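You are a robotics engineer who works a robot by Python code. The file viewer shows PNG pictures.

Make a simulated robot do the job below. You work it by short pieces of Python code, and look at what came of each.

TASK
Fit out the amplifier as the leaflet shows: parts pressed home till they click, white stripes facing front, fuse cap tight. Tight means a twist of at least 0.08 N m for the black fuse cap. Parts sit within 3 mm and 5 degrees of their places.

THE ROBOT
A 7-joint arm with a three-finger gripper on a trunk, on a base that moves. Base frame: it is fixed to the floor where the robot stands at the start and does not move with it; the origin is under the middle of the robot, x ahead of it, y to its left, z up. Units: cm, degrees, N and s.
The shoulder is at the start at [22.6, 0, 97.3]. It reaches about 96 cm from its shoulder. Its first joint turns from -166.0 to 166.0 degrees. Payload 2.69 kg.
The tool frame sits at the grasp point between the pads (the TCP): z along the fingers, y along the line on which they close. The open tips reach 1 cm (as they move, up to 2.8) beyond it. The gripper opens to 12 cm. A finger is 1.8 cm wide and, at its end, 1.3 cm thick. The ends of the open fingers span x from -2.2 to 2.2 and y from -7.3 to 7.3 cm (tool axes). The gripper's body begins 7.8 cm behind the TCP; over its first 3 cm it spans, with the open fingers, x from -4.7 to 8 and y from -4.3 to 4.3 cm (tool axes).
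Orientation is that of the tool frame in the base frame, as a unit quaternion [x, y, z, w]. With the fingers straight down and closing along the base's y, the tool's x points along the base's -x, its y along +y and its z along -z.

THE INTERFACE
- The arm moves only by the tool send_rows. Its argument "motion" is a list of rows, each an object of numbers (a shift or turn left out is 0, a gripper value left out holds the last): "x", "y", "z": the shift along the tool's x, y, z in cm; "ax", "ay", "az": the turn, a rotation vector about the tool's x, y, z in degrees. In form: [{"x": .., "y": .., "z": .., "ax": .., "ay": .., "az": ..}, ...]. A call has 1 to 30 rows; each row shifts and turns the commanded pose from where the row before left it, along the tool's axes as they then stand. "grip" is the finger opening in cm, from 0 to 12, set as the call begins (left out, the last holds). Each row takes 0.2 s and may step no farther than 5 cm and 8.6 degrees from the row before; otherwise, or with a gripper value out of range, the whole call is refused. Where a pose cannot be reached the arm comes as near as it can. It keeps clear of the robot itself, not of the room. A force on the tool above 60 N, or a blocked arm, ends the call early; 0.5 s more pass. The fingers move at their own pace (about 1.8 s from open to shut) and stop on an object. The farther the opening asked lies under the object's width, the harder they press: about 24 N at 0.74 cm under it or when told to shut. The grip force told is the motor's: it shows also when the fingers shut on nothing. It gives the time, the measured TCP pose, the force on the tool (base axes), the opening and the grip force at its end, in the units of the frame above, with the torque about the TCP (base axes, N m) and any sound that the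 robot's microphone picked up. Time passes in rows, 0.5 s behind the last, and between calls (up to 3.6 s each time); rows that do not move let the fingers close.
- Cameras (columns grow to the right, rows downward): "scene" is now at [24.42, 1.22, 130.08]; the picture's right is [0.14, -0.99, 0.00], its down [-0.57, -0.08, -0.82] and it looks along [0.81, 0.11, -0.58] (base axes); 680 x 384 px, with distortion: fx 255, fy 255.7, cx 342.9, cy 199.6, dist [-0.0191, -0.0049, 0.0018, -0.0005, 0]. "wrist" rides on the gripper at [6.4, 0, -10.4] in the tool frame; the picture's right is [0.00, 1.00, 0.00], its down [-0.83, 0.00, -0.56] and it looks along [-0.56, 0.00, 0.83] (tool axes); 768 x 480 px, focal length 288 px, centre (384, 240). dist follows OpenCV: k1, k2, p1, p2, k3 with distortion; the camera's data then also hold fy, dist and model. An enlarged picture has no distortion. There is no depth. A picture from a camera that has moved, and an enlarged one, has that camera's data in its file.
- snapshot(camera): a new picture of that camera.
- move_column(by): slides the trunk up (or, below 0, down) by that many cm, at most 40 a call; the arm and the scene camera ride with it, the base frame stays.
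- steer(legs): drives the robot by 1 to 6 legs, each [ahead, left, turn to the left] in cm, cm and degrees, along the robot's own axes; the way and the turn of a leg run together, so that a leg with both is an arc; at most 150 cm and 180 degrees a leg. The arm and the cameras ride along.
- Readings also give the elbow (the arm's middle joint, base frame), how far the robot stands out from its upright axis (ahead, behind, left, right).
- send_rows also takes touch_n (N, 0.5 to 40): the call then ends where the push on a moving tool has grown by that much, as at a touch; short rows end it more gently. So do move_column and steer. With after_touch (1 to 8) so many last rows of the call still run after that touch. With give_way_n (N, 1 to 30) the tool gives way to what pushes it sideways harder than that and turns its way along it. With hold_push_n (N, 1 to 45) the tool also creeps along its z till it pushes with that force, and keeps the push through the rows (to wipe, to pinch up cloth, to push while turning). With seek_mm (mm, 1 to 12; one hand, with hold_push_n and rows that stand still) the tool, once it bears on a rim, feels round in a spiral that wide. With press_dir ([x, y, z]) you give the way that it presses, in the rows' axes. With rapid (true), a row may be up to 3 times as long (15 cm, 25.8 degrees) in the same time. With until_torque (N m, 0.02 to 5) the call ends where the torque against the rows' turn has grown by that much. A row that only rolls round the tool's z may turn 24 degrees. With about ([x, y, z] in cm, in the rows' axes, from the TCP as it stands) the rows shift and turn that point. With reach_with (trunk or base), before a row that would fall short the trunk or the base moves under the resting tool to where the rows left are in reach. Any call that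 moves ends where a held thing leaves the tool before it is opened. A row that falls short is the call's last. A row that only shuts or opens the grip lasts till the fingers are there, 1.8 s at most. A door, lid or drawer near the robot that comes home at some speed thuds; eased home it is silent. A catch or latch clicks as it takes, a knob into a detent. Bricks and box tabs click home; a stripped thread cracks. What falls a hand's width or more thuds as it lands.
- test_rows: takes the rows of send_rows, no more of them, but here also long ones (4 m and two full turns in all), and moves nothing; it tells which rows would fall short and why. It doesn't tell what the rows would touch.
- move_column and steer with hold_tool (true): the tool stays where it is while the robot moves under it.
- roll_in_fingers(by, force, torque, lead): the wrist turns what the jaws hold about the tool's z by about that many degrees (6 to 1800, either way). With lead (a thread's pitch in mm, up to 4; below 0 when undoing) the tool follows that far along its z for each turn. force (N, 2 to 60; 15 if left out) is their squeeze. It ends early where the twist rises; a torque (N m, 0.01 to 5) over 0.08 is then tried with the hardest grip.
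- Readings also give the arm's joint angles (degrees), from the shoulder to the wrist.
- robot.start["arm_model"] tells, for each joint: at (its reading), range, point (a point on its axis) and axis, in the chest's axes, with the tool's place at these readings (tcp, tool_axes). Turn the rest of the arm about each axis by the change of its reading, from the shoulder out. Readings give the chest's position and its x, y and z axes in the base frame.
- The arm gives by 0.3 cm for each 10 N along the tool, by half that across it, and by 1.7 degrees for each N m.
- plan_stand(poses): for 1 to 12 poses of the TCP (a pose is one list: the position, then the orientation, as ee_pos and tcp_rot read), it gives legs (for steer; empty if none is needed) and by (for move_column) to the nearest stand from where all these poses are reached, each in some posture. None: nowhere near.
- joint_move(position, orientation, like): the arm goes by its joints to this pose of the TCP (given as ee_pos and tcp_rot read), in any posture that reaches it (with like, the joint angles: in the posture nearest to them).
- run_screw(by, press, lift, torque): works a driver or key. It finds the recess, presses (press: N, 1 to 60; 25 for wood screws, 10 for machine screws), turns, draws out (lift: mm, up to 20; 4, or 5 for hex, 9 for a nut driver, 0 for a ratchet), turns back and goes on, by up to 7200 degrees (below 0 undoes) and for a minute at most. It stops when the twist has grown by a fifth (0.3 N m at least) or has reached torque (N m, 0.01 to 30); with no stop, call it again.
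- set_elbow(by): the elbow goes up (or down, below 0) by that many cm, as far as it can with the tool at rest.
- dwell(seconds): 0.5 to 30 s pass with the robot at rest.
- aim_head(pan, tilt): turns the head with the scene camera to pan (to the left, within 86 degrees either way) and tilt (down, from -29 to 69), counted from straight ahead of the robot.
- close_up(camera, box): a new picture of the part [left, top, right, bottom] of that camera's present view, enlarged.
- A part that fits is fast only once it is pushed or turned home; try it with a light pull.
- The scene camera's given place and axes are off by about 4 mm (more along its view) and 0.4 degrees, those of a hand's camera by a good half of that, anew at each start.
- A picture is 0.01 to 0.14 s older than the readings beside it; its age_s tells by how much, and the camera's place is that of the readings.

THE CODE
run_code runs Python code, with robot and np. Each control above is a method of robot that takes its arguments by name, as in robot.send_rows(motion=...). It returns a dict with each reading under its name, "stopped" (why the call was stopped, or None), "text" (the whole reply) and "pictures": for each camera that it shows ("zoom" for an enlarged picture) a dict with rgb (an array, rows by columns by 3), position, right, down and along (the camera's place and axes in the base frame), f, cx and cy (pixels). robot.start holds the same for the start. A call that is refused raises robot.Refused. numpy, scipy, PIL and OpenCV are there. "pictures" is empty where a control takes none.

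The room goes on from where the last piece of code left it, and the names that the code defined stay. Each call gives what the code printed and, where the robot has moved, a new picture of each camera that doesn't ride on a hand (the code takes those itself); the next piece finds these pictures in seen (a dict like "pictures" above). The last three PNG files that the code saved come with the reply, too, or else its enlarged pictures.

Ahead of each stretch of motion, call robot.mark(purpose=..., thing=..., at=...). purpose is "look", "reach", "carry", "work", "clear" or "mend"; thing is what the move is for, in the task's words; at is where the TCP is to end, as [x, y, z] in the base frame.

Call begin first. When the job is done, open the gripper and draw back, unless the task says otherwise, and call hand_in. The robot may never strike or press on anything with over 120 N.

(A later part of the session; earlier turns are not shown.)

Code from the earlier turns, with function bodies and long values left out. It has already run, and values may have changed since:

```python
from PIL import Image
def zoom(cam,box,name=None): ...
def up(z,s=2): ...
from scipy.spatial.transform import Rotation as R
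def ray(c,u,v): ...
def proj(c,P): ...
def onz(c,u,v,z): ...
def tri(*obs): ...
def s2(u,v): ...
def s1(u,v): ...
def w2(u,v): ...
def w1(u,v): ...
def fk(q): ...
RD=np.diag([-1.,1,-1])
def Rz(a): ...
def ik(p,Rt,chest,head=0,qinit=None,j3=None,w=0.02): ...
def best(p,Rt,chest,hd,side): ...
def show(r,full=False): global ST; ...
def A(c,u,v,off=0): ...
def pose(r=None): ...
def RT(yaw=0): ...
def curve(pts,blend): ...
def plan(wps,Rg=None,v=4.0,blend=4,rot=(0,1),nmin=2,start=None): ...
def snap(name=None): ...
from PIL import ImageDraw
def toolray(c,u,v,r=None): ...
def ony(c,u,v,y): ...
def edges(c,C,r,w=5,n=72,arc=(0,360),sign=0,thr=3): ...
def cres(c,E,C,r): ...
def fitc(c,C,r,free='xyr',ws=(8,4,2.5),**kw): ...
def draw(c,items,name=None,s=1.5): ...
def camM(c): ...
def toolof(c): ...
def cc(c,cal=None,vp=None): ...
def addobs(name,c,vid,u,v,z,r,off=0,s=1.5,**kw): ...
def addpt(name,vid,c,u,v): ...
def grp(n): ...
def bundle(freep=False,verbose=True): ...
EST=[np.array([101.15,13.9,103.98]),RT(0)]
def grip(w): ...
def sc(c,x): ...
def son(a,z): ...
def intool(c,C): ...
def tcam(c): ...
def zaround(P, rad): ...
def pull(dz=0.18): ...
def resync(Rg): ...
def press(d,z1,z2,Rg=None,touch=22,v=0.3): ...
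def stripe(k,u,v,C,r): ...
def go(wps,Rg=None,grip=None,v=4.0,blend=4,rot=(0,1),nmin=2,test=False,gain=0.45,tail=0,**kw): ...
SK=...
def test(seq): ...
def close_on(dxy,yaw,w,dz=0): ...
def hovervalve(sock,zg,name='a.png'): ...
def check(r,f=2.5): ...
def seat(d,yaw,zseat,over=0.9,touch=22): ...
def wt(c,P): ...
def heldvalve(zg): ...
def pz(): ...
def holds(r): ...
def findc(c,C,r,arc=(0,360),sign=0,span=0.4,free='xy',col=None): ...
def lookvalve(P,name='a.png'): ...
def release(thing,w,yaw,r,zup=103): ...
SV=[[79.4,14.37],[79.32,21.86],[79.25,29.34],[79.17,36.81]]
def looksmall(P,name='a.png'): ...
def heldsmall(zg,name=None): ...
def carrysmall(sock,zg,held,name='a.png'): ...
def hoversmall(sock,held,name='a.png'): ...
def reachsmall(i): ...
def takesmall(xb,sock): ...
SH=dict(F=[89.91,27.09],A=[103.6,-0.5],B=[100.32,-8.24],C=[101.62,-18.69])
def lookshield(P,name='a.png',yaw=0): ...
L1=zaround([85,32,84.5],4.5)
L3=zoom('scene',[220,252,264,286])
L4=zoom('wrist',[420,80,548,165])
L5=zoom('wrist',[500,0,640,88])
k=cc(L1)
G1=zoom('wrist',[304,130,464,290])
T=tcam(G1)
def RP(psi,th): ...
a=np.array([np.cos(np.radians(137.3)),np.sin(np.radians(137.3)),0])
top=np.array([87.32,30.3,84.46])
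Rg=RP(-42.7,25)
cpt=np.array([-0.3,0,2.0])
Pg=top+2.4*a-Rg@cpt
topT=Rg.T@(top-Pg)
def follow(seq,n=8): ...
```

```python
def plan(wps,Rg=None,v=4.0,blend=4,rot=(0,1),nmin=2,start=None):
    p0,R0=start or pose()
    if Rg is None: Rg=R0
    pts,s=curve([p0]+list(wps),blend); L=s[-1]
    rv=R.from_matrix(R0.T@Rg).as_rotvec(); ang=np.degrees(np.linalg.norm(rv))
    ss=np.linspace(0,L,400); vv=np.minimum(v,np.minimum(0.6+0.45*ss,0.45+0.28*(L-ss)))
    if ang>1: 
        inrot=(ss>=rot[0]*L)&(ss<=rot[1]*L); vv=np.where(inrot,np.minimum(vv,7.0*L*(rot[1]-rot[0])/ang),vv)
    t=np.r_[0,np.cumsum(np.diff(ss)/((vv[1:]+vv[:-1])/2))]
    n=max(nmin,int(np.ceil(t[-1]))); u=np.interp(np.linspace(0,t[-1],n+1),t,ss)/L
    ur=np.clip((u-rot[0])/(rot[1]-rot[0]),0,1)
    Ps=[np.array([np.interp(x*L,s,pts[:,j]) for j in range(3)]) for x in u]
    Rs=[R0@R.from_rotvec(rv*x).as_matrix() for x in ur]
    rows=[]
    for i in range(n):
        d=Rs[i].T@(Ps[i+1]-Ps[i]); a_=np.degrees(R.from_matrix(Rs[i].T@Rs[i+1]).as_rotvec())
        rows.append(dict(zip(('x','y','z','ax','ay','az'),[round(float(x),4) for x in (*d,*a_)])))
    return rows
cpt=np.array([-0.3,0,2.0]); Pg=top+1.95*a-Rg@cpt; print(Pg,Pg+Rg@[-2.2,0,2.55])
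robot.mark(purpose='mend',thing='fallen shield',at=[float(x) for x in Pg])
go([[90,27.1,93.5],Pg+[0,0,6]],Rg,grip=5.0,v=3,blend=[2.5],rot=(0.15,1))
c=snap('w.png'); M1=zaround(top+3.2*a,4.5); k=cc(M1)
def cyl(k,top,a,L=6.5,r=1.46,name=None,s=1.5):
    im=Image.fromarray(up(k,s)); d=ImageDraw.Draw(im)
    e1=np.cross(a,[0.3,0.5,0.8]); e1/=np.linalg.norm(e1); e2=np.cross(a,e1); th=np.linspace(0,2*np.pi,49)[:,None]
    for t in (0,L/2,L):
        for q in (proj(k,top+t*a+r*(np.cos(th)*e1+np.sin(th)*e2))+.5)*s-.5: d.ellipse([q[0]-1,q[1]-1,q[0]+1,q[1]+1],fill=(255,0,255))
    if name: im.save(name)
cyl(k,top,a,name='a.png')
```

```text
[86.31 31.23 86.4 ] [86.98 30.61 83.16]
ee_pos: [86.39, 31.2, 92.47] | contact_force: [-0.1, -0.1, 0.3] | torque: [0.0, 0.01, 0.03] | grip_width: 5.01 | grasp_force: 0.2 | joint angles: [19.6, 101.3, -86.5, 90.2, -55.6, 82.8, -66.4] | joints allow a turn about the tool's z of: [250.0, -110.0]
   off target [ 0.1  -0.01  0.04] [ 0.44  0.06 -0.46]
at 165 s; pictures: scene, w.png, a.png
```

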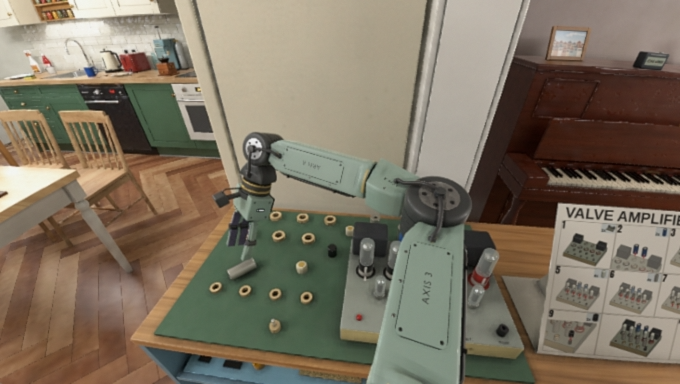

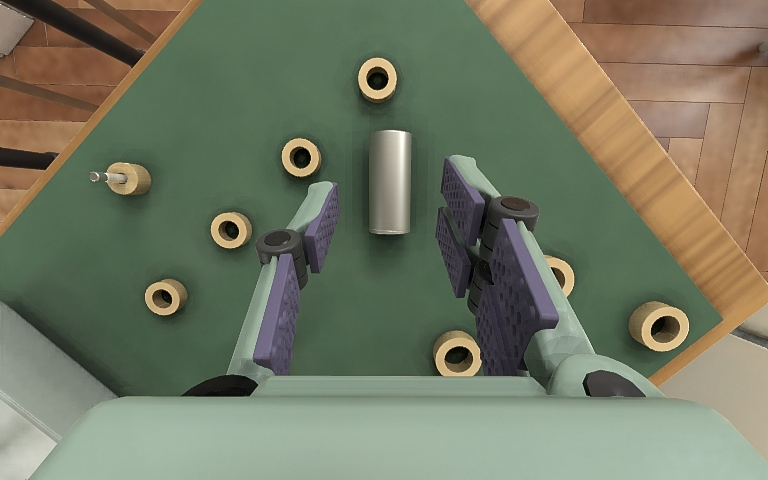

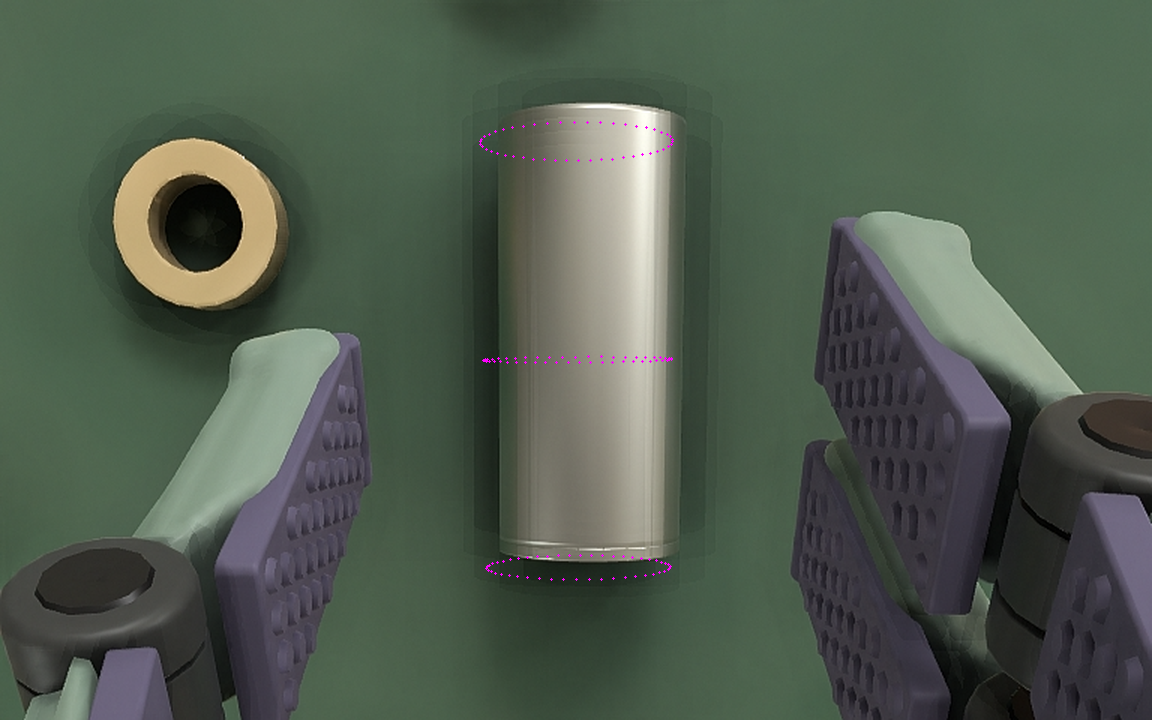

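```python
for i in range(4):
    z=zaround([*SV[i],83.9],1.8); k_=cc(z); x,E,m=findc(k_,[*SV[i],83.9],1.3,span=.5,free='xyz',sign=-1,col=np.array([1,-1,0])); print(i,x,round(m,3),(x[:2]-SV[i]), 'tool axes',k_['tool'][1].T@(x[:3]-[*SV[i],83.9]))
F7=zaround([71.9,19.3,84.5],2.2); Image.fromarray(F7['rgb']).save('b.png')
for uv in [(499,550),(679,550),(499,125),(685,125)]: print(onz(k,uv[0]/1.5,uv[1]/1.5,84.44))
print(k['tool'])
```

```text
0 [79.32 14.48 83.62  1.3 ] 0.004 [-0.08  0.11] tool axes [-0.    0.02  0.3 ]
1 [79.26 22.01 83.65  1.3 ] 0.004 [-0.06  0.15] tool axes [0.03 0.07 0.29]
2 [79.19 29.53 83.66  1.3 ] 0.004 [-0.06  0.19] tool axes [0.06 0.1  0.29]
3 [79.12 37.06 83.68  1.3 ] 0.004 [-0.05  0.25] tool axes [0.09 0.15 0.29]
[86.27 29.56 84.44]
[88.23 31.65 84.44]
[81.55 34.03 84.44]
[83.48 36.1  84.44]
(array([86.43, 31.24, 92.4 ]), array([[-0.66,  0.68, -0.31],
       [ 0.61,  0.73,  0.3 ],
       [ 0.43,  0.01, -0.9 ]]))
at 165 s; pictures: b.png
```

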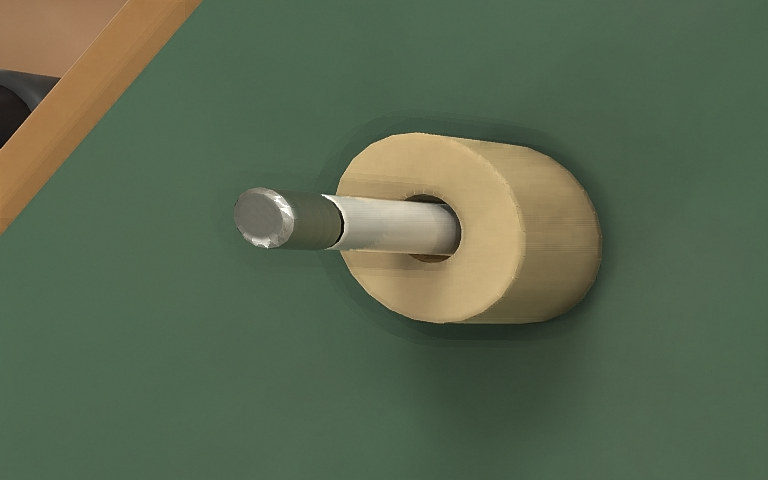

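```python
a=np.array([np.cos(np.radians(136.7)),np.sin(np.radians(136.7)),0]); top=np.array([87.25,30.6,84.42]); Rg=RP(-43.3,25)
Pg=top+1.95*a-Rg@cpt+Rg@[0,0.04,0]; Pg+=(EST[0]-k['tool'][0])*[1,1,0]; print(Pg)
robot.mark(purpose='mend',thing='fallen shield',at=[float(x) for x in Pg])
r=go([[*Pg[:2],90],Pg],Rg,v=1.5,blend=[1],rot=(0,0.4),touch_n=4)
M2=zoom('wrist',[264,100,504,290]); cyl(cc(M2),top,a,r=1.42,name='a.png'); print(cc(M2)['tool'][0])
```

```text
[86.2  31.56 86.36]
ee_pos: [86.32, 31.47, 86.54] | contact_force: [0.2, 0.4, -0.8] | torque: [-0.01, 0.0, 0.04] | grip_width: 5.01 | grasp_force: 0.0 | joint angles: [19.2, 97.1, -90.9, 91.9, -60.0, 78.7, -67.0] | joints allow a turn about the tool's z of: [260.0, -110.0]
   off target [ 0.12 -0.08  0.07] [-0.22  0.06  0.37]
[86.31 31.48 86.32]
at 168 s; pictures: scene, a.png
```

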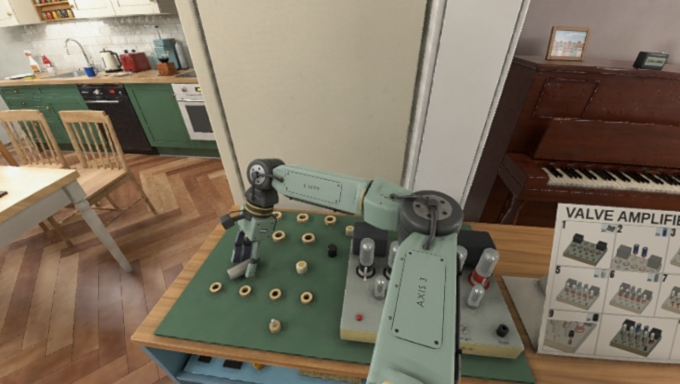

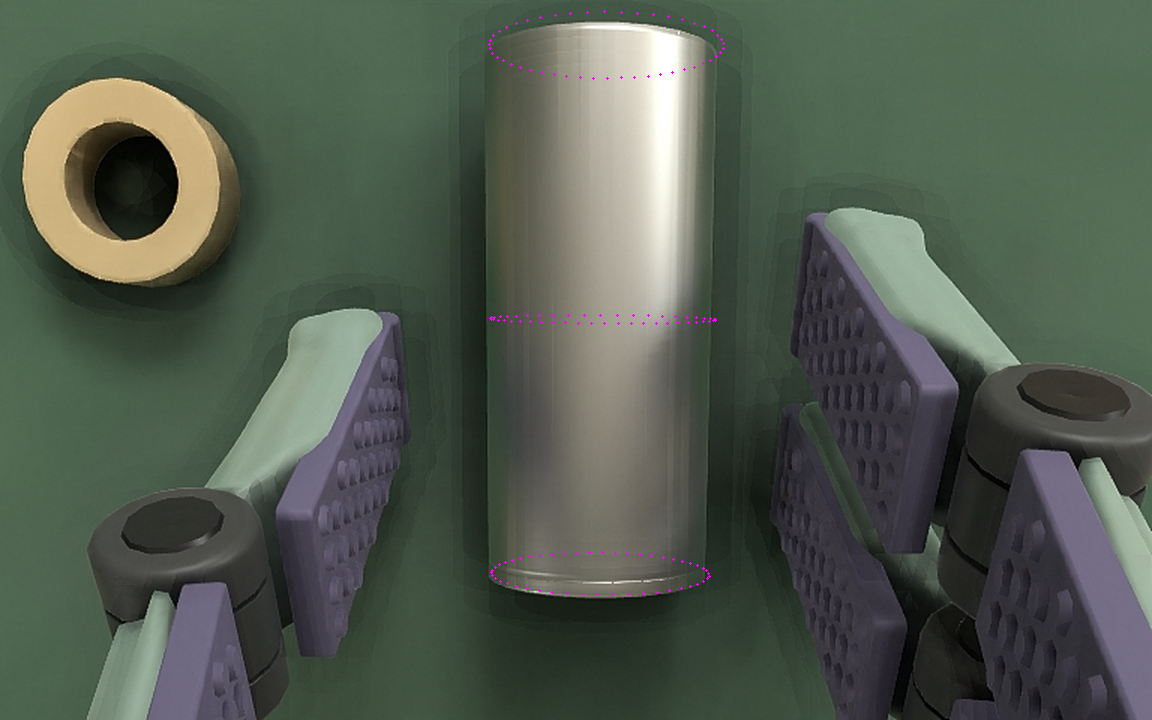

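```python
grip(1.8)
M3=zoom('wrist',[264,100,504,290]); cyl(cc(M3),top,a,r=1.42,name='a.png')
S8=zoom('scene',[215,235,285,290],'b.png')
```

```text
ee_pos: [86.32, 31.47, 86.55] | contact_force: [-0.1, 0.5, -0.9] | mean force: [-0.09, 0.12, 0.19] | torque: [0.04, 0.0, -0.01] | grip_width: 2.69 | grasp_force: 19.3 | joint angles: [19.2, 97.1, -90.9, 91.9, -60.0, 78.7, -67.0] | joints allow a turn about the tool's z of: [260.0, -110.0]
at 169 s; pictures: scene, a.png, b.png
```

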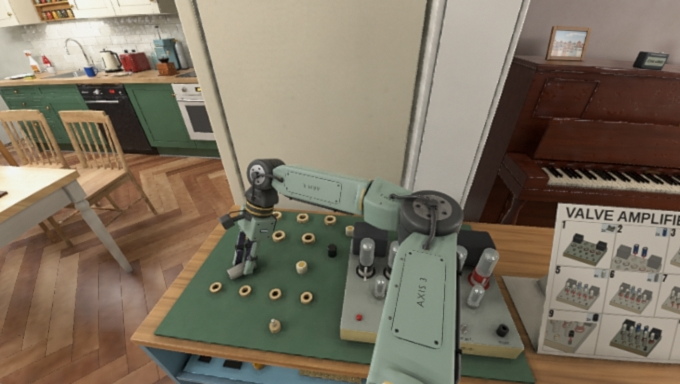

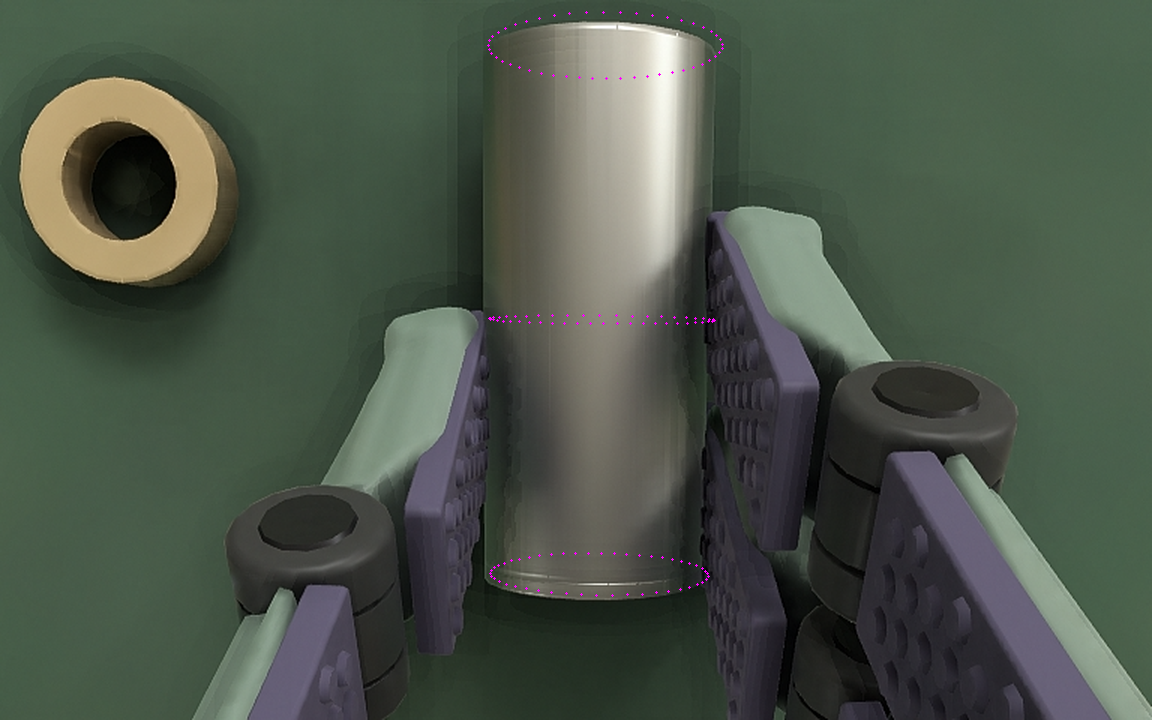

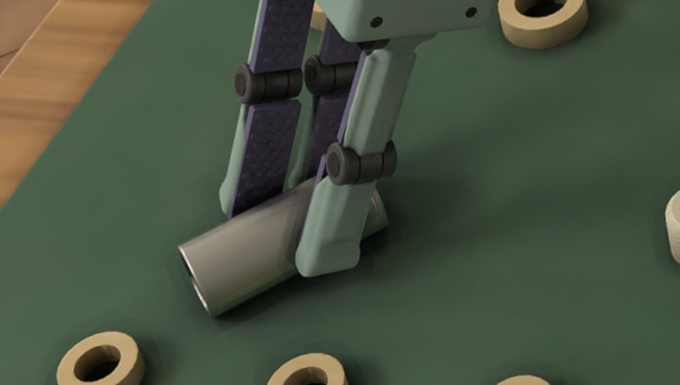

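```python
p,Rt=cc(M3)['tool']; p=(p+pose()[0])/2
topT=Rt.T@(top-0.03*a-p); aT=Rt.T@a; print(topT,aT,np.degrees(np.arcsin(aT[2])))
Q=np.array([89.5,28.5]); Ri=RP(-10,-(90-np.degrees(np.arcsin(aT[2])))); print(Ri@aT)
Pi=np.array([*Q,83+6.45])-Ri@topT; print(Pi)
robot.mark(purpose='mend',thing='fallen shield',at=[float(x) for x in Pi])
wps=[EST[0]+[0,0,6.5],Pi+[0,0,5],Pi+[0,0,1.2]]
go(wps,Ri,v=2,blend=[1.5,1.5],rot=(0.22,0.85),test=True)
go(wps,Ri,v=2,blend=[1.5,1.5],rot=(0.22,0.85))
M4=zoom('wrist',[264,100,504,290]); k=cc(M4); p,Rt=k['tool']; cyl(k,p+Rt@topT,Rt@aT,L=6.45,r=1.42,name='a.png'); print(Rt@aT)
S8=zoom('scene',[215,225,305,295],'b.png')
```

```text
[-2.04 -0.01  1.27] [0.91 0.01 0.42] 24.920250481288438
[ 0.    0.01 -1.  ]
[87.52 28.86 88.14]
19 every row is in reach
ee_pos: [87.42, 28.94, 89.36] | contact_force: [0.1, -0.2, -0.2] | torque: [0.01, 0.02, 0.0] | grip_width: 2.69 | grasp_force: 19.8 | joint angles: [0.4, 112.9, -110.5, 124.9, -129.2, 106.5, -45.8] | joints allow a turn about the tool's z of: [220.0, -130.0]
   off target [-0.04  0.02  0.03] [-0.09  0.07 -0.09]
[-0.    0.01 -1.  ]
at 173 s; pictures: scene, a.png, b.png
```

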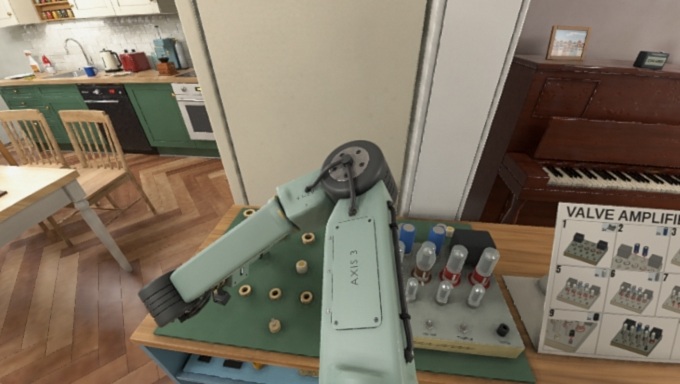

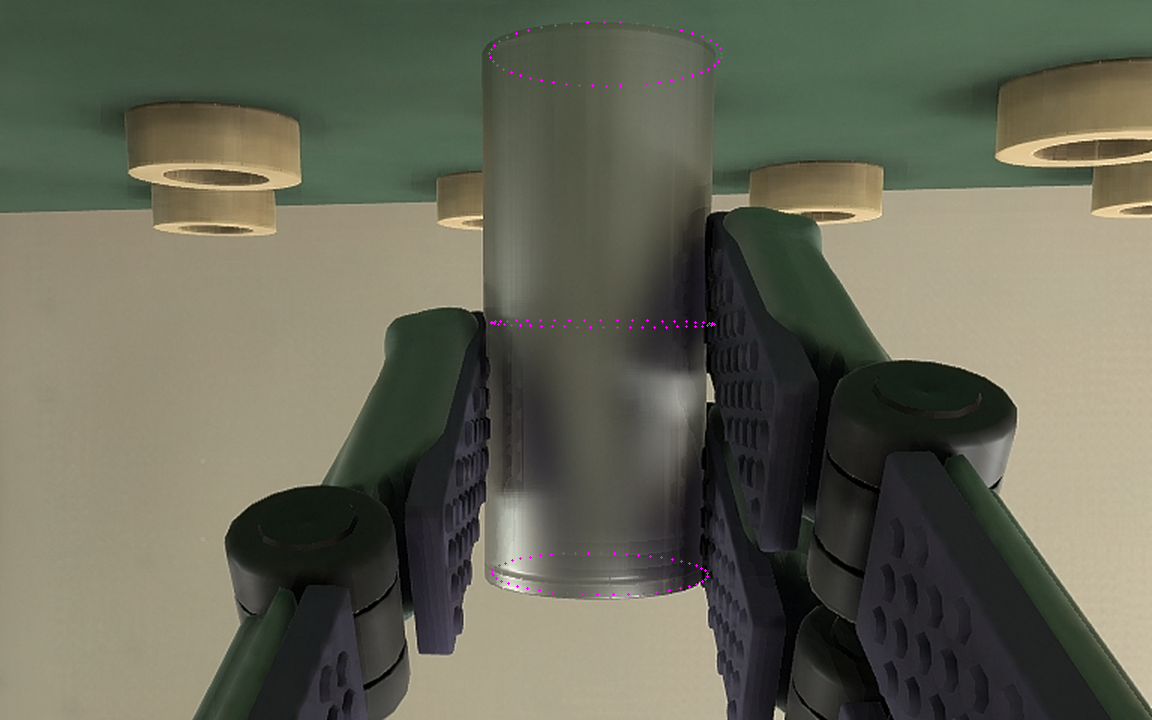

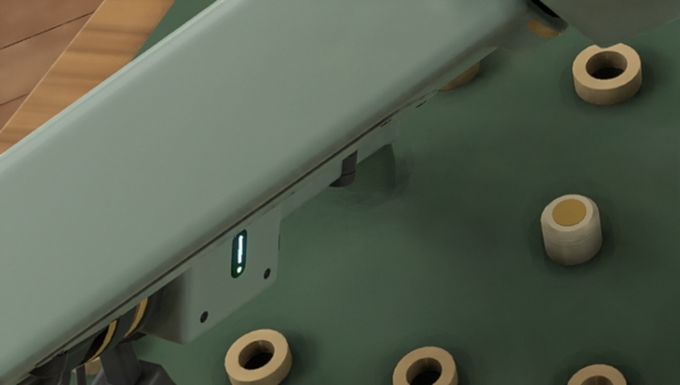

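```python
r=go([[*EST[0][:2],Pi[2]-0.35]],Ri,v=0.18,touch_n=2.5)
assert r['stopped'] or r['contact_force'][2]>1.5
grip(5.4)
M5=zoom('wrist',[264,100,504,290]); k=cc(M5); p,Rt=k['tool']; cyl(k,p+Rt@topT,Rt@aT,L=6.45,r=1.42,name='a.png'); print(p+Rt@topT)
```

```text
ee_pos: [87.3, 28.89, 87.92] | contact_force: [-0.3, -0.9, -0.6] | torque: [-0.02, -0.02, 0.0] | grip_width: 2.69 | grasp_force: 19.3 | joint angles: [-0.5, 111.7, -112.2, 124.5, -130.3, 106.5, -44.6] | joints allow a turn about the tool's z of: [220.0, -130.0] | stopped in row 9: the force on the tool changed by as much as was asked; the commanded pose now lies on the row's line, as far along as the tool got
STOPPED
   off target [-0.1   0.03  0.17] [-0.13  0.   -0.11]
ee_pos: [87.3, 28.89, 87.92] | contact_force: [0.1, -0.2, 1.3] | mean force: [-0.08, 0.01, 0.41] | torque: [0.0, 0.02, -0.02] | grip_width: 5.45 | grasp_force: 0.1 | joint angles: [-0.5, 111.7, -112.2, 124.5, -130.3, 106.5, -44.6] | joints allow a turn about the tool's z of: [220.0, -130.0]
[89.48 28.56 89.31]
at 177 s; pictures: scene, a.png
```

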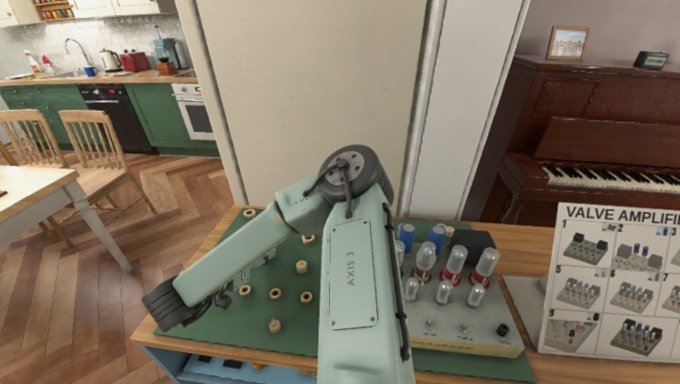

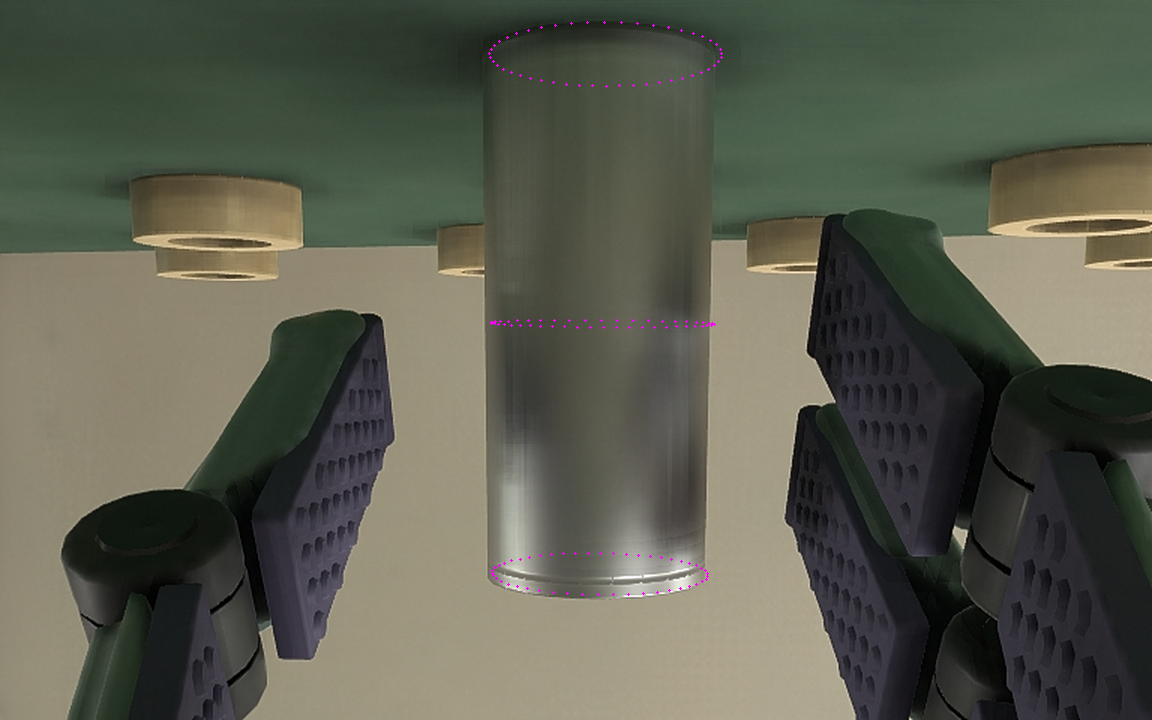

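```python
resync(Ri)
SH['F']=[89.47,28.53]
robot.mark(purpose='mend',thing='shield',at=[*SH['F'],88.9])
go([[*SH['F'],88.9]],RT(-10),v=1,nmin=15)
def lookshield(P,name='a.png'):
    G1=zoom('wrist',[304,130,464,290]); T=tcam(G1); p=cc(G1)['tool'][0]
    xt,E,m=findc(T,wt(G1,[*P,89.45]),1.43,free='xyr',span=.5); 
    xh,E,m3=findc(T,xt[:3],0.55,free='xyr',span=.15)
    xb,E,m2=findc(T,[*xt[:2],83-p[2]],1.43,arc=(120,240),span=.15); print('top',xt,round(m,3),'hole',xh,round(m3,3),'foot',xb,round(m2,3),p)
    draw(T,[xt,xb,xh],name); return xt
xt=lookshield(SH['F'])
```

```text
ee_pos: [89.48, 28.5, 88.97] | contact_force: [-0.6, -0.6, -1.2] | torque: [0.0, -0.03, 0.0] | grip_width: 5.45 | grasp_force: 0.1 | joint angles: [15.8, 100.4, -86.4, 94.9, -79.5, 92.4, -90.3] | joints allow a turn about the tool's z of: [270.0, -80.0]
   off target [-0.03 -0.02  0.02] [ 0.17 -0.34  0.17]
top [-0.08  0.04  0.59  1.44] 0.003 hole [-0.14  0.03  0.59  0.54] 0.008 foot [-0.05  0.02 -5.86  1.43] 0.007 [89.41 28.53 88.86]
at 180 s; pictures: scene, a.png
```

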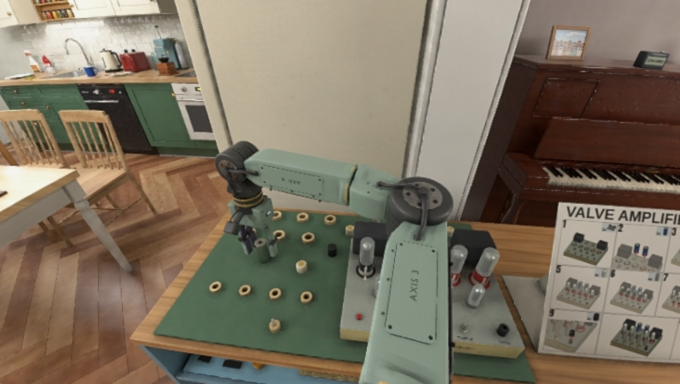

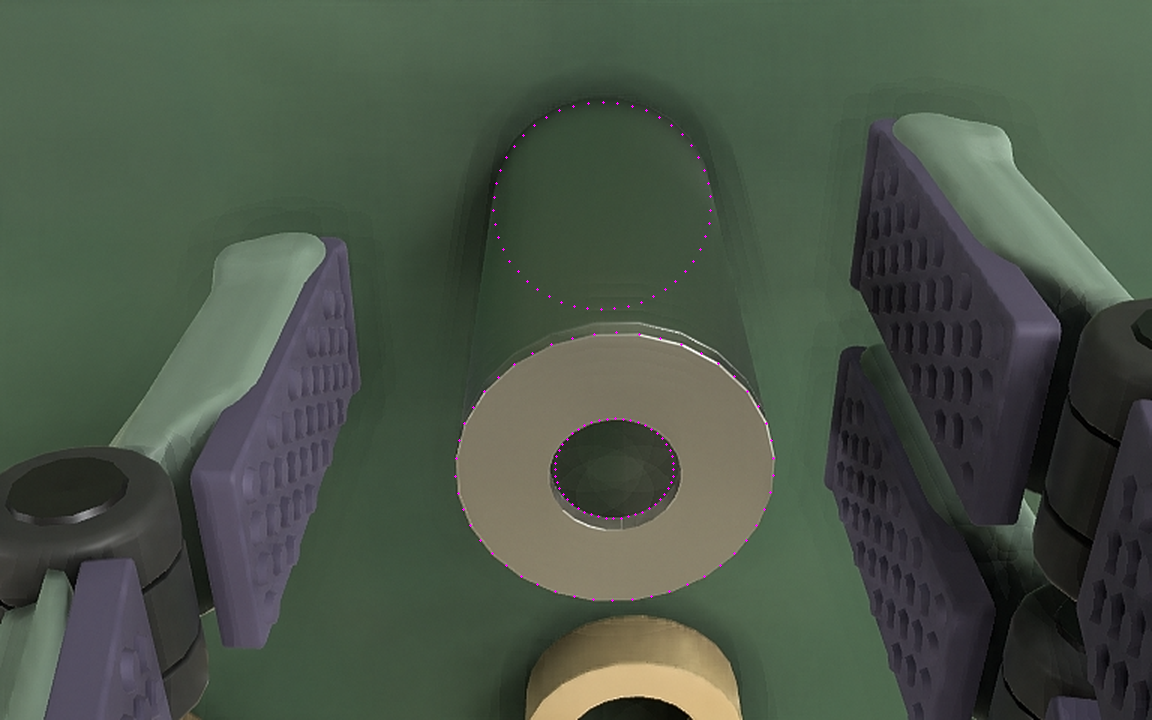

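```python
def heldshield(zg):
    G1=zoom('wrist',[304,130,464,290]); T=tcam(G1)
    xt,E,m=findc(T,[-0.05,-0.04,89.45-zg],1.44,free='xyz',span=.3); 
    xb,E,m2=findc(T,[*xt[:2],83-zg],1.43,arc=(120,240),span=.15); print('held top',xt,round(m,3),'foot',xb,round(m2,3))
    return xt,xb
grip(1.8); assert 2.6<ST['grip_width']<3.0
zg=pz(); xt,xb=heldshield(zg); held=(xt[:2]+xb[:2])/2
robot.mark(purpose='carry',thing='shield',at=[*SK['s1'],zg+4.8])
hx=np.array(SK['s1'])-held
go([[*EST[0][:2],102.5],[79.4,12,103],[*hx,103],[*hx,zg+12.3]],RT(0),v=4,blend=[5,6,1.2],rot=(0.2,0.7))
def hovershield(sock,zg,held,name='a.png'):
    K=zoom('wrist',[328,110,456,210]); k=cc(K); p,Rt=k['tool']; T=tcam(K)
    xs,E2,m2=findc(k,[*SK[sock],88.87],1.14,arc=(110,250),span=.3)
    xb,E,m=findc(T,[*held,83-zg],1.43,arc=(120,240),span=.15)
    d=xs[:2]-p[:2]-held
    print('rim',xs,round(m2,3),'mouth',xb,round(m,3),'| tool',p,'| move',d)
    draw(k,[xs,[*xs[:2],87.78,1.14],[*(p+Rt@RD@xb[:3]),1.43]],name); return d
d=hovershield('s1',zg,held)
```

```text
ee_pos: [89.5, 28.5, 88.95] | contact_force: [0.1, 1.0, 0.1] | mean force: [0.05, 0.39, -0.01] | torque: [-0.06, 0.02, -0.04] | grip_width: 2.66 | grasp_force: 19.4 | joint angles: [15.8, 100.4, -86.4, 94.9, -79.5, 92.4, -90.4] | joints allow a turn about the tool's z of: [270.0, -80.0]
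held top [-0.03 -0.06  0.54  1.44] 0.003 foot [-0.02 -0.08 -5.89  1.43] 0.004
ee_pos: [79.17, -1.94, 101.29] | contact_force: [0.3, -0.6, 0.0] | torque: [-0.03, 0.06, 0.01] | grip_width: 2.66 | grasp_force: 19.2 | joint angles: [70.1, 108.5, -63.6, 122.5, -59.8, 100.8, -120.1] | joints allow a turn about the tool's z of: [40.0, -60.0]
   off target [-0.06  0.12  0.08] [-0.05  0.07 -0.11]
rim [79.31 -1.91 88.87  1.14] 0.003 mouth [-0.09 -0.09 -5.89  1.43] 0.003 | tool [ 79.29  -1.81 101.26] | move [ 0.05 -0.02]
at 185 s; pictures: scene, a.png
```

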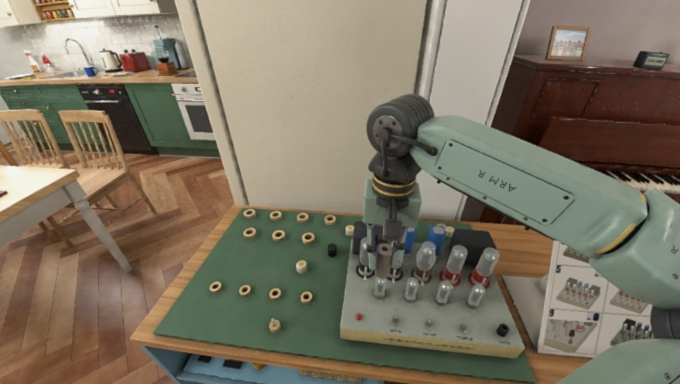

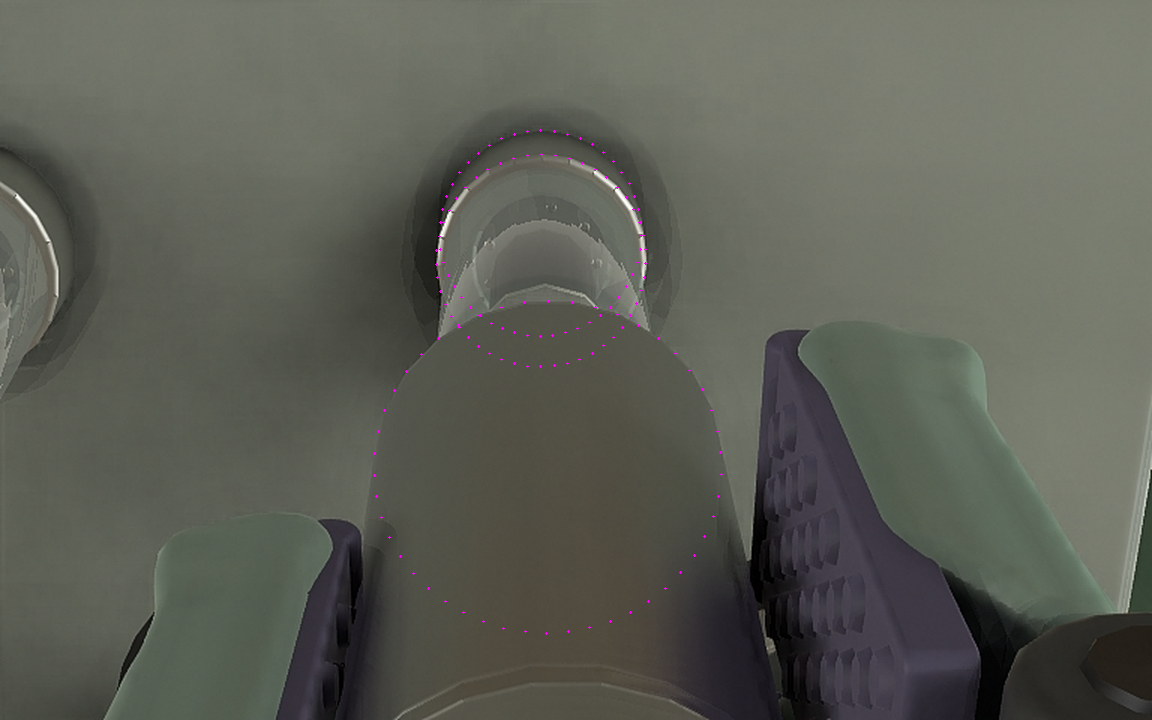

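```python
def seatlong(d,yaw,zseat,over=0.9,touch=18):
    tg=EST[0][:2]+np.array(d); z0=EST[0][2]
    rows=plan([[*tg,z0-0.45]],RT(yaw),v=0.5,nmin=1,start=tuple(EST))
    L=z0-0.45-(zseat+0.9); n=max(1,int(np.ceil(L/0.5))); rows+=[{'z':float(L/n)}]*n
    n=int(np.ceil((0.9+over)/0.25)); rows+=[{'z':(0.9+over)/n}]*n
    r=robot.send_rows(motion=rows,touch_n=touch); show(r); EST[:]=[pose(r)[0],RT(yaw)]
    print('   z over seat',round(pose(r)[0][2]-zseat,2))
    if 'snap' in r['text'] or 'click' in r['text']: r=check(r)
    else: print('NO CLICK')
    return r
robot.mark(purpose='work',thing='shield',at=[*SK['s1'],zg+4.8])
r=seatlong([0.09,-0.01],0,zg+4.8)
K1=zoom('wrist',[304,120,464,290],'b.png'); print(findc(tcam(K1),xt[:3],1.44,free='xyz',span=.2)[0::2])
```

```text
ee_pos: [79.22, -1.94, 93.4] | contact_force: [-0.4, -0.5, 13.4] | torque: [-0.05, 0.03, 0.04] | grip_width: 2.66 | grasp_force: 19.5 | joint angles: [70.5, 102.8, -72.4, 129.2, -69.1, 95.1, -118.3] | joints allow a turn about the tool's z of: [90.0, -60.0] | heard: snap
   z over seat -0.29
ee_pos: [79.23, -1.94, 93.4] | contact_force: [0.5, 0.6, 0.3] | mean force: [-0.06, -0.31, -0.34] | torque: [-0.01, -0.06, 0.01] | grip_width: 2.66 | grasp_force: 18.9 | joint angles: [70.6, 102.8, -72.3, 129.2, -69.0, 95.2, -118.3] | joints allow a turn about the tool's z of: [80.0, -60.0]
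(array([0.19, 0.02, 0.46, 1.44]), 0.00451540563470032)
at 191 s; pictures: scene, b.png
```

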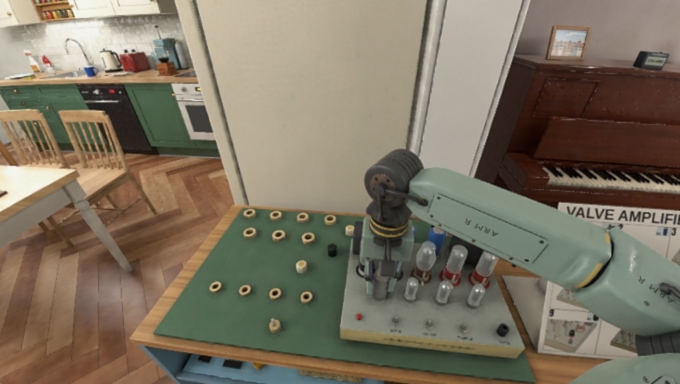

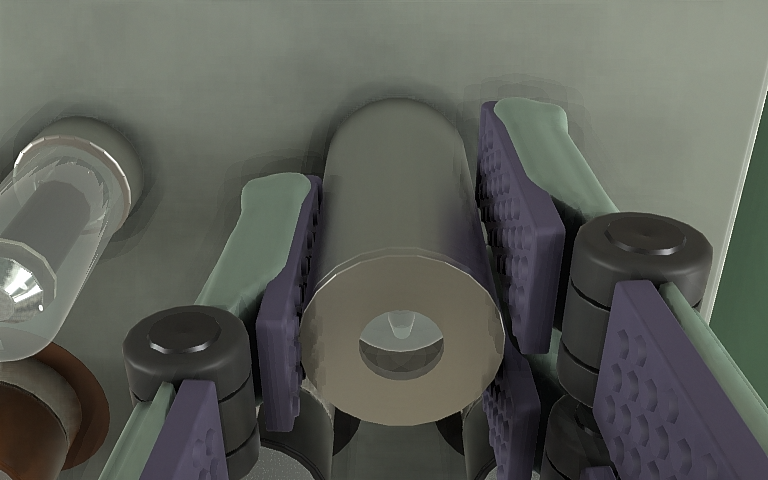

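```python
r=pull(0.15)
K1=zoom('wrist',[304,120,464,290]); k=cc(K1); x,E,m=findc(k,[*SK['s1'],94.25],1.44,free='xyz',span=.3); print(x,m)
```

```text
ee_pos: [79.34, -1.92, 93.68] | contact_force: [1.0, 0.4, -0.3] | mean force: [0.0, -0.06, -3.56] | torque: [0.03, 0.01, 0.0] | grip_width: 2.66 | grasp_force: 19.2 | joint angles: [70.5, 102.9, -72.1, 128.9, -68.6, 95.4, -118.4] | joints allow a turn about the tool's z of: [80.0, -60.0] | heard: pop
[79.15 -2.05 94.56  1.44] 0.00595306312327426
at 192 s; pictures: scene, 395_zoom.png
```

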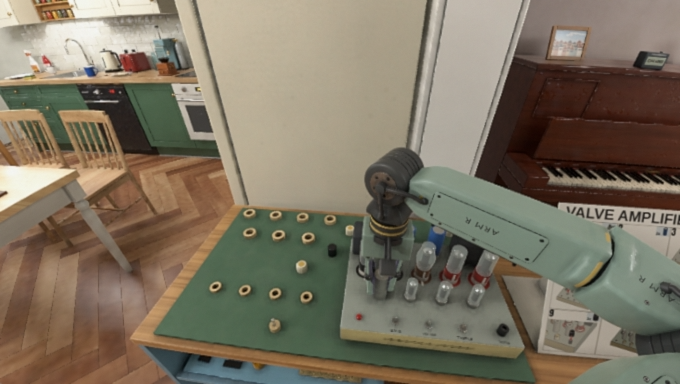

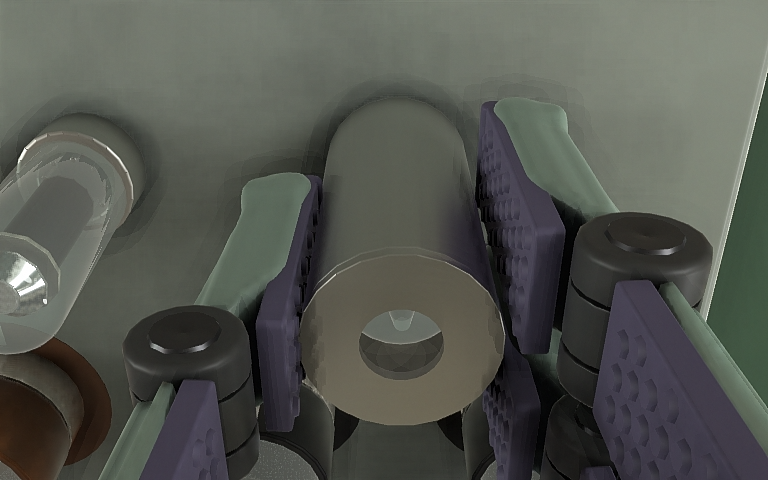

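```python
robot.mark(purpose='mend',thing='shield',at=[*SK['s1'],93.4])
show(robot.send_rows(motion=[{'z':-0.5},{'z':-0.6},{'z':-0.3}],grip=1.2))
r=robot.send_rows(motion=[{'z':0.4},{'z':0.4},{'z':0.3}]+[{'z':0.15}]*8,touch_n=13); show(r)
K1=zoom('wrist',[304,120,464,290]); k=cc(K1); x,E,m=findc(k,[*SK['s1'],94.25],1.44,free='xyz',span=.3); print(x,m,k['tool'][0])
```

```text
ee_pos: [79.23, -1.87, 94.93] | contact_force: [0.3, 0.3, -0.7] | torque: [0.03, 0.02, -0.01] | grip_width: 2.66 | grasp_force: 19.3 | joint angles: [70.4, 103.8, -70.3, 127.9, -66.9, 96.5, -118.7] | joints allow a turn about the tool's z of: [70.0, -60.0]
ee_pos: [79.3, -1.91, 93.41] | contact_force: [-0.3, 0.2, 0.7] | torque: [0.0, -0.05, -0.02] | grip_width: 2.66 | grasp_force: 19.0 | joint angles: [70.7, 103.5, -72.4, 129.0, -68.4, 94.8, -118.6] | joints allow a turn about the tool's z of: [80.0, -60.0] | heard: snap | stopped in row 11: the force on the tool changed by as much as was asked; the commanded pose now lies on the row's line, as far along as the tool got
[79.3  -1.96 94.4   1.44] 0.00514876929134811 [79.31 -1.9  93.42]
at 195 s; pictures: scene, 399_zoom.png
```

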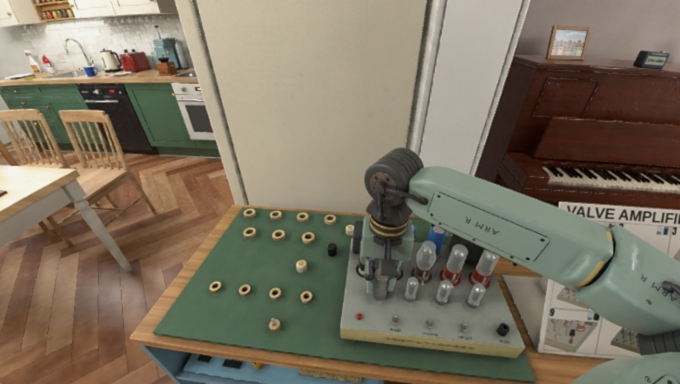

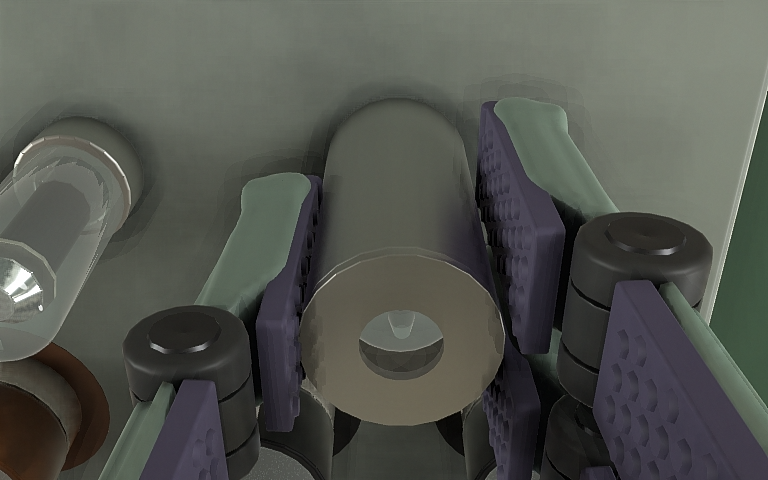

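```python
robot.mark(purpose='work',thing='shield',at=[*SK['s1'],93.4])
r=pull(0.065)
```

```text
ee_pos: [79.3, -1.91, 93.41] | contact_force: [0.6, -0.8, -1.1] | mean force: [-0.02, 0.03, -0.37] | torque: [0.05, -0.06, -0.01] | grip_width: 2.66 | grasp_force: 19.4 | joint angles: [70.7, 103.5, -72.4, 129.0, -68.5, 94.7, -118.6] | joints allow a turn about the tool's z of: [80.0, -60.0]
at 196 s; pictures: scene
```

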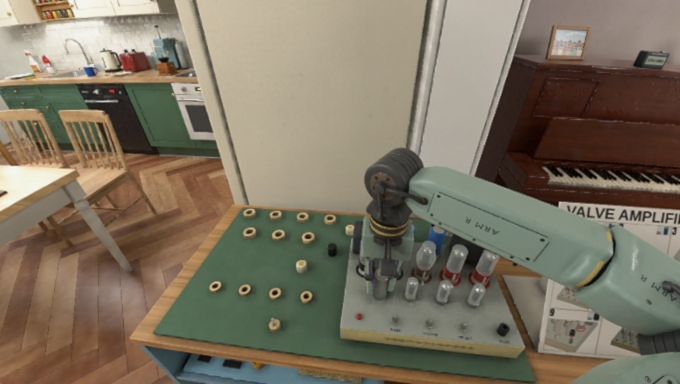

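```python
r=pull(0.055)
K1=zoom('wrist',[304,120,464,290],'b.png'); k=cc(K1); x,E,m=findc(k,[*SK['s1'],94.25],1.44,free='xyz',span=.3); print(x,m,k['tool'][0])
```

```text
ee_pos: [79.3, -1.91, 93.41] | contact_force: [-1.1, -0.8, -3.6] | mean force: [-0.27, 0.04, -3.23] | torque: [-0.02, 0.0, 0.03] | grip_width: 2.66 | grasp_force: 18.7 | joint angles: [70.7, 103.5, -72.4, 129.0, -68.4, 94.8, -118.6] | joints allow a turn about the tool's z of: [80.0, -60.0]
[79.29 -1.96 94.41  1.44] 0.004935646221079448 [79.31 -1.9  93.42]
at 197 s; pictures: scene, b.png
```

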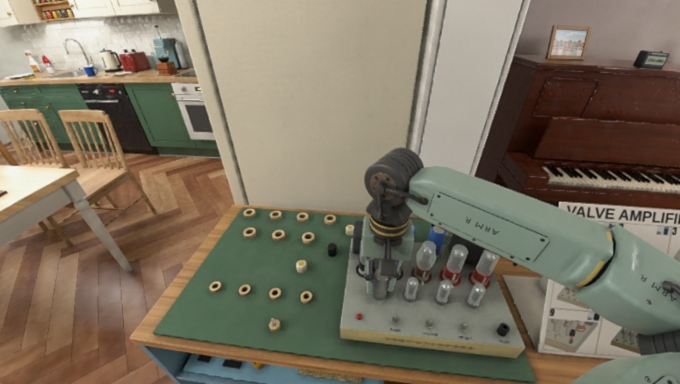

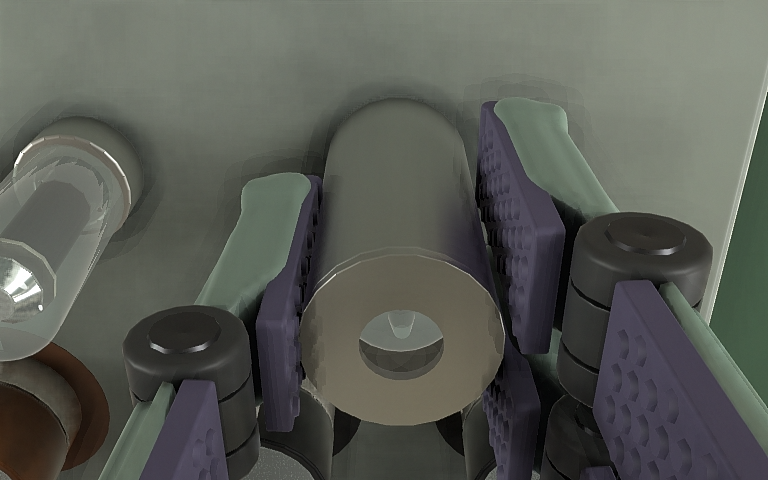

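```python
release('shield',4.4,0,r,104); assert 'pop' not in ST['text']
def reachshield(n,yaw=0):
    robot.mark(purpose='reach',thing='shield',at=[*SH[n],88.9])
    go([[*EST[0][:2],104.5],[*SH[n],104.5],[*SH[n],94]],RT(yaw),v=4,blend=[3,4],rot=(0.25,0.7))
    z=zaround([*SH[n],89.45],2.0); k=cc(z); x,E,m=findc(k,[*SH[n],89.45],1.44,span=.5); print('shield',x,round(m,3),k['tool'][0]); draw(k,[x],'b.png')
    assert m<0.012
    tg=EST[0][:2]+x[:2]-k['tool'][0][:2]+(Rz(yaw)@[0.04,0.05,0])[:2]
    go([[*tg,93],[*tg,88.9]],RT(yaw),v=1.5,blend=0.5,grip=4.8)
    SH[n]=list(x[:2]); return lookshield(SH[n])
xt=reachshield('A')
```

```text
ee_pos: [79.32, -1.98, 93.46] | contact_force: [-0.7, -0.4, -0.3] | mean force: [-0.36, -0.12, -1.04] | torque: [-0.01, -0.02, -0.01] | grip_width: 4.46 | grasp_force: 0.1 | joint angles: [70.7, 103.5, -72.3, 128.9, -68.3, 94.8, -118.6] | joints allow a turn about the tool's z of: [80.0, -60.0]
ee_pos: [103.57, -0.61, 94.0] | contact_force: [-0.3, -0.1, 0.6] | torque: [0.02, -0.01, -0.02] | grip_width: 4.46 | grasp_force: 0.0 | joint angles: [40.0, 102.9, -84.5, 76.9, -78.6, 98.2, -141.6] | joints allow a turn about the tool's z of: [320.0, -30.0]
   off target [ 0.01 -0.09  0.01] [-0.13  0.1  -0.04]
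shield [103.58  -0.44  89.45   1.44] 0.004 [103.64  -0.56  94.01]
ee_pos: [103.58, -0.4, 88.84] | contact_force: [-0.3, -0.4, 0.5] | torque: [-0.03, -0.02, 0.02] | grip_width: 4.83 | grasp_force: 0.0 | joint angles: [40.7, 99.6, -88.1, 79.8, -80.9, 93.7, -140.3] | joints allow a turn about the tool's z of: [320.0, -30.0]
   off target [ 0.01  0.01 -0.09] [-0.13  0.08 -0.03]
top [-0.11 -0.12  0.66  1.43] 0.003 hole [-0.18 -0.12  0.66  0.53] 0.009 foot [-0.04 -0.12 -5.79  1.43] 0.009 [103.6   -0.33  88.79]
at 203 s; pictures: scene, b.png, a.png
```

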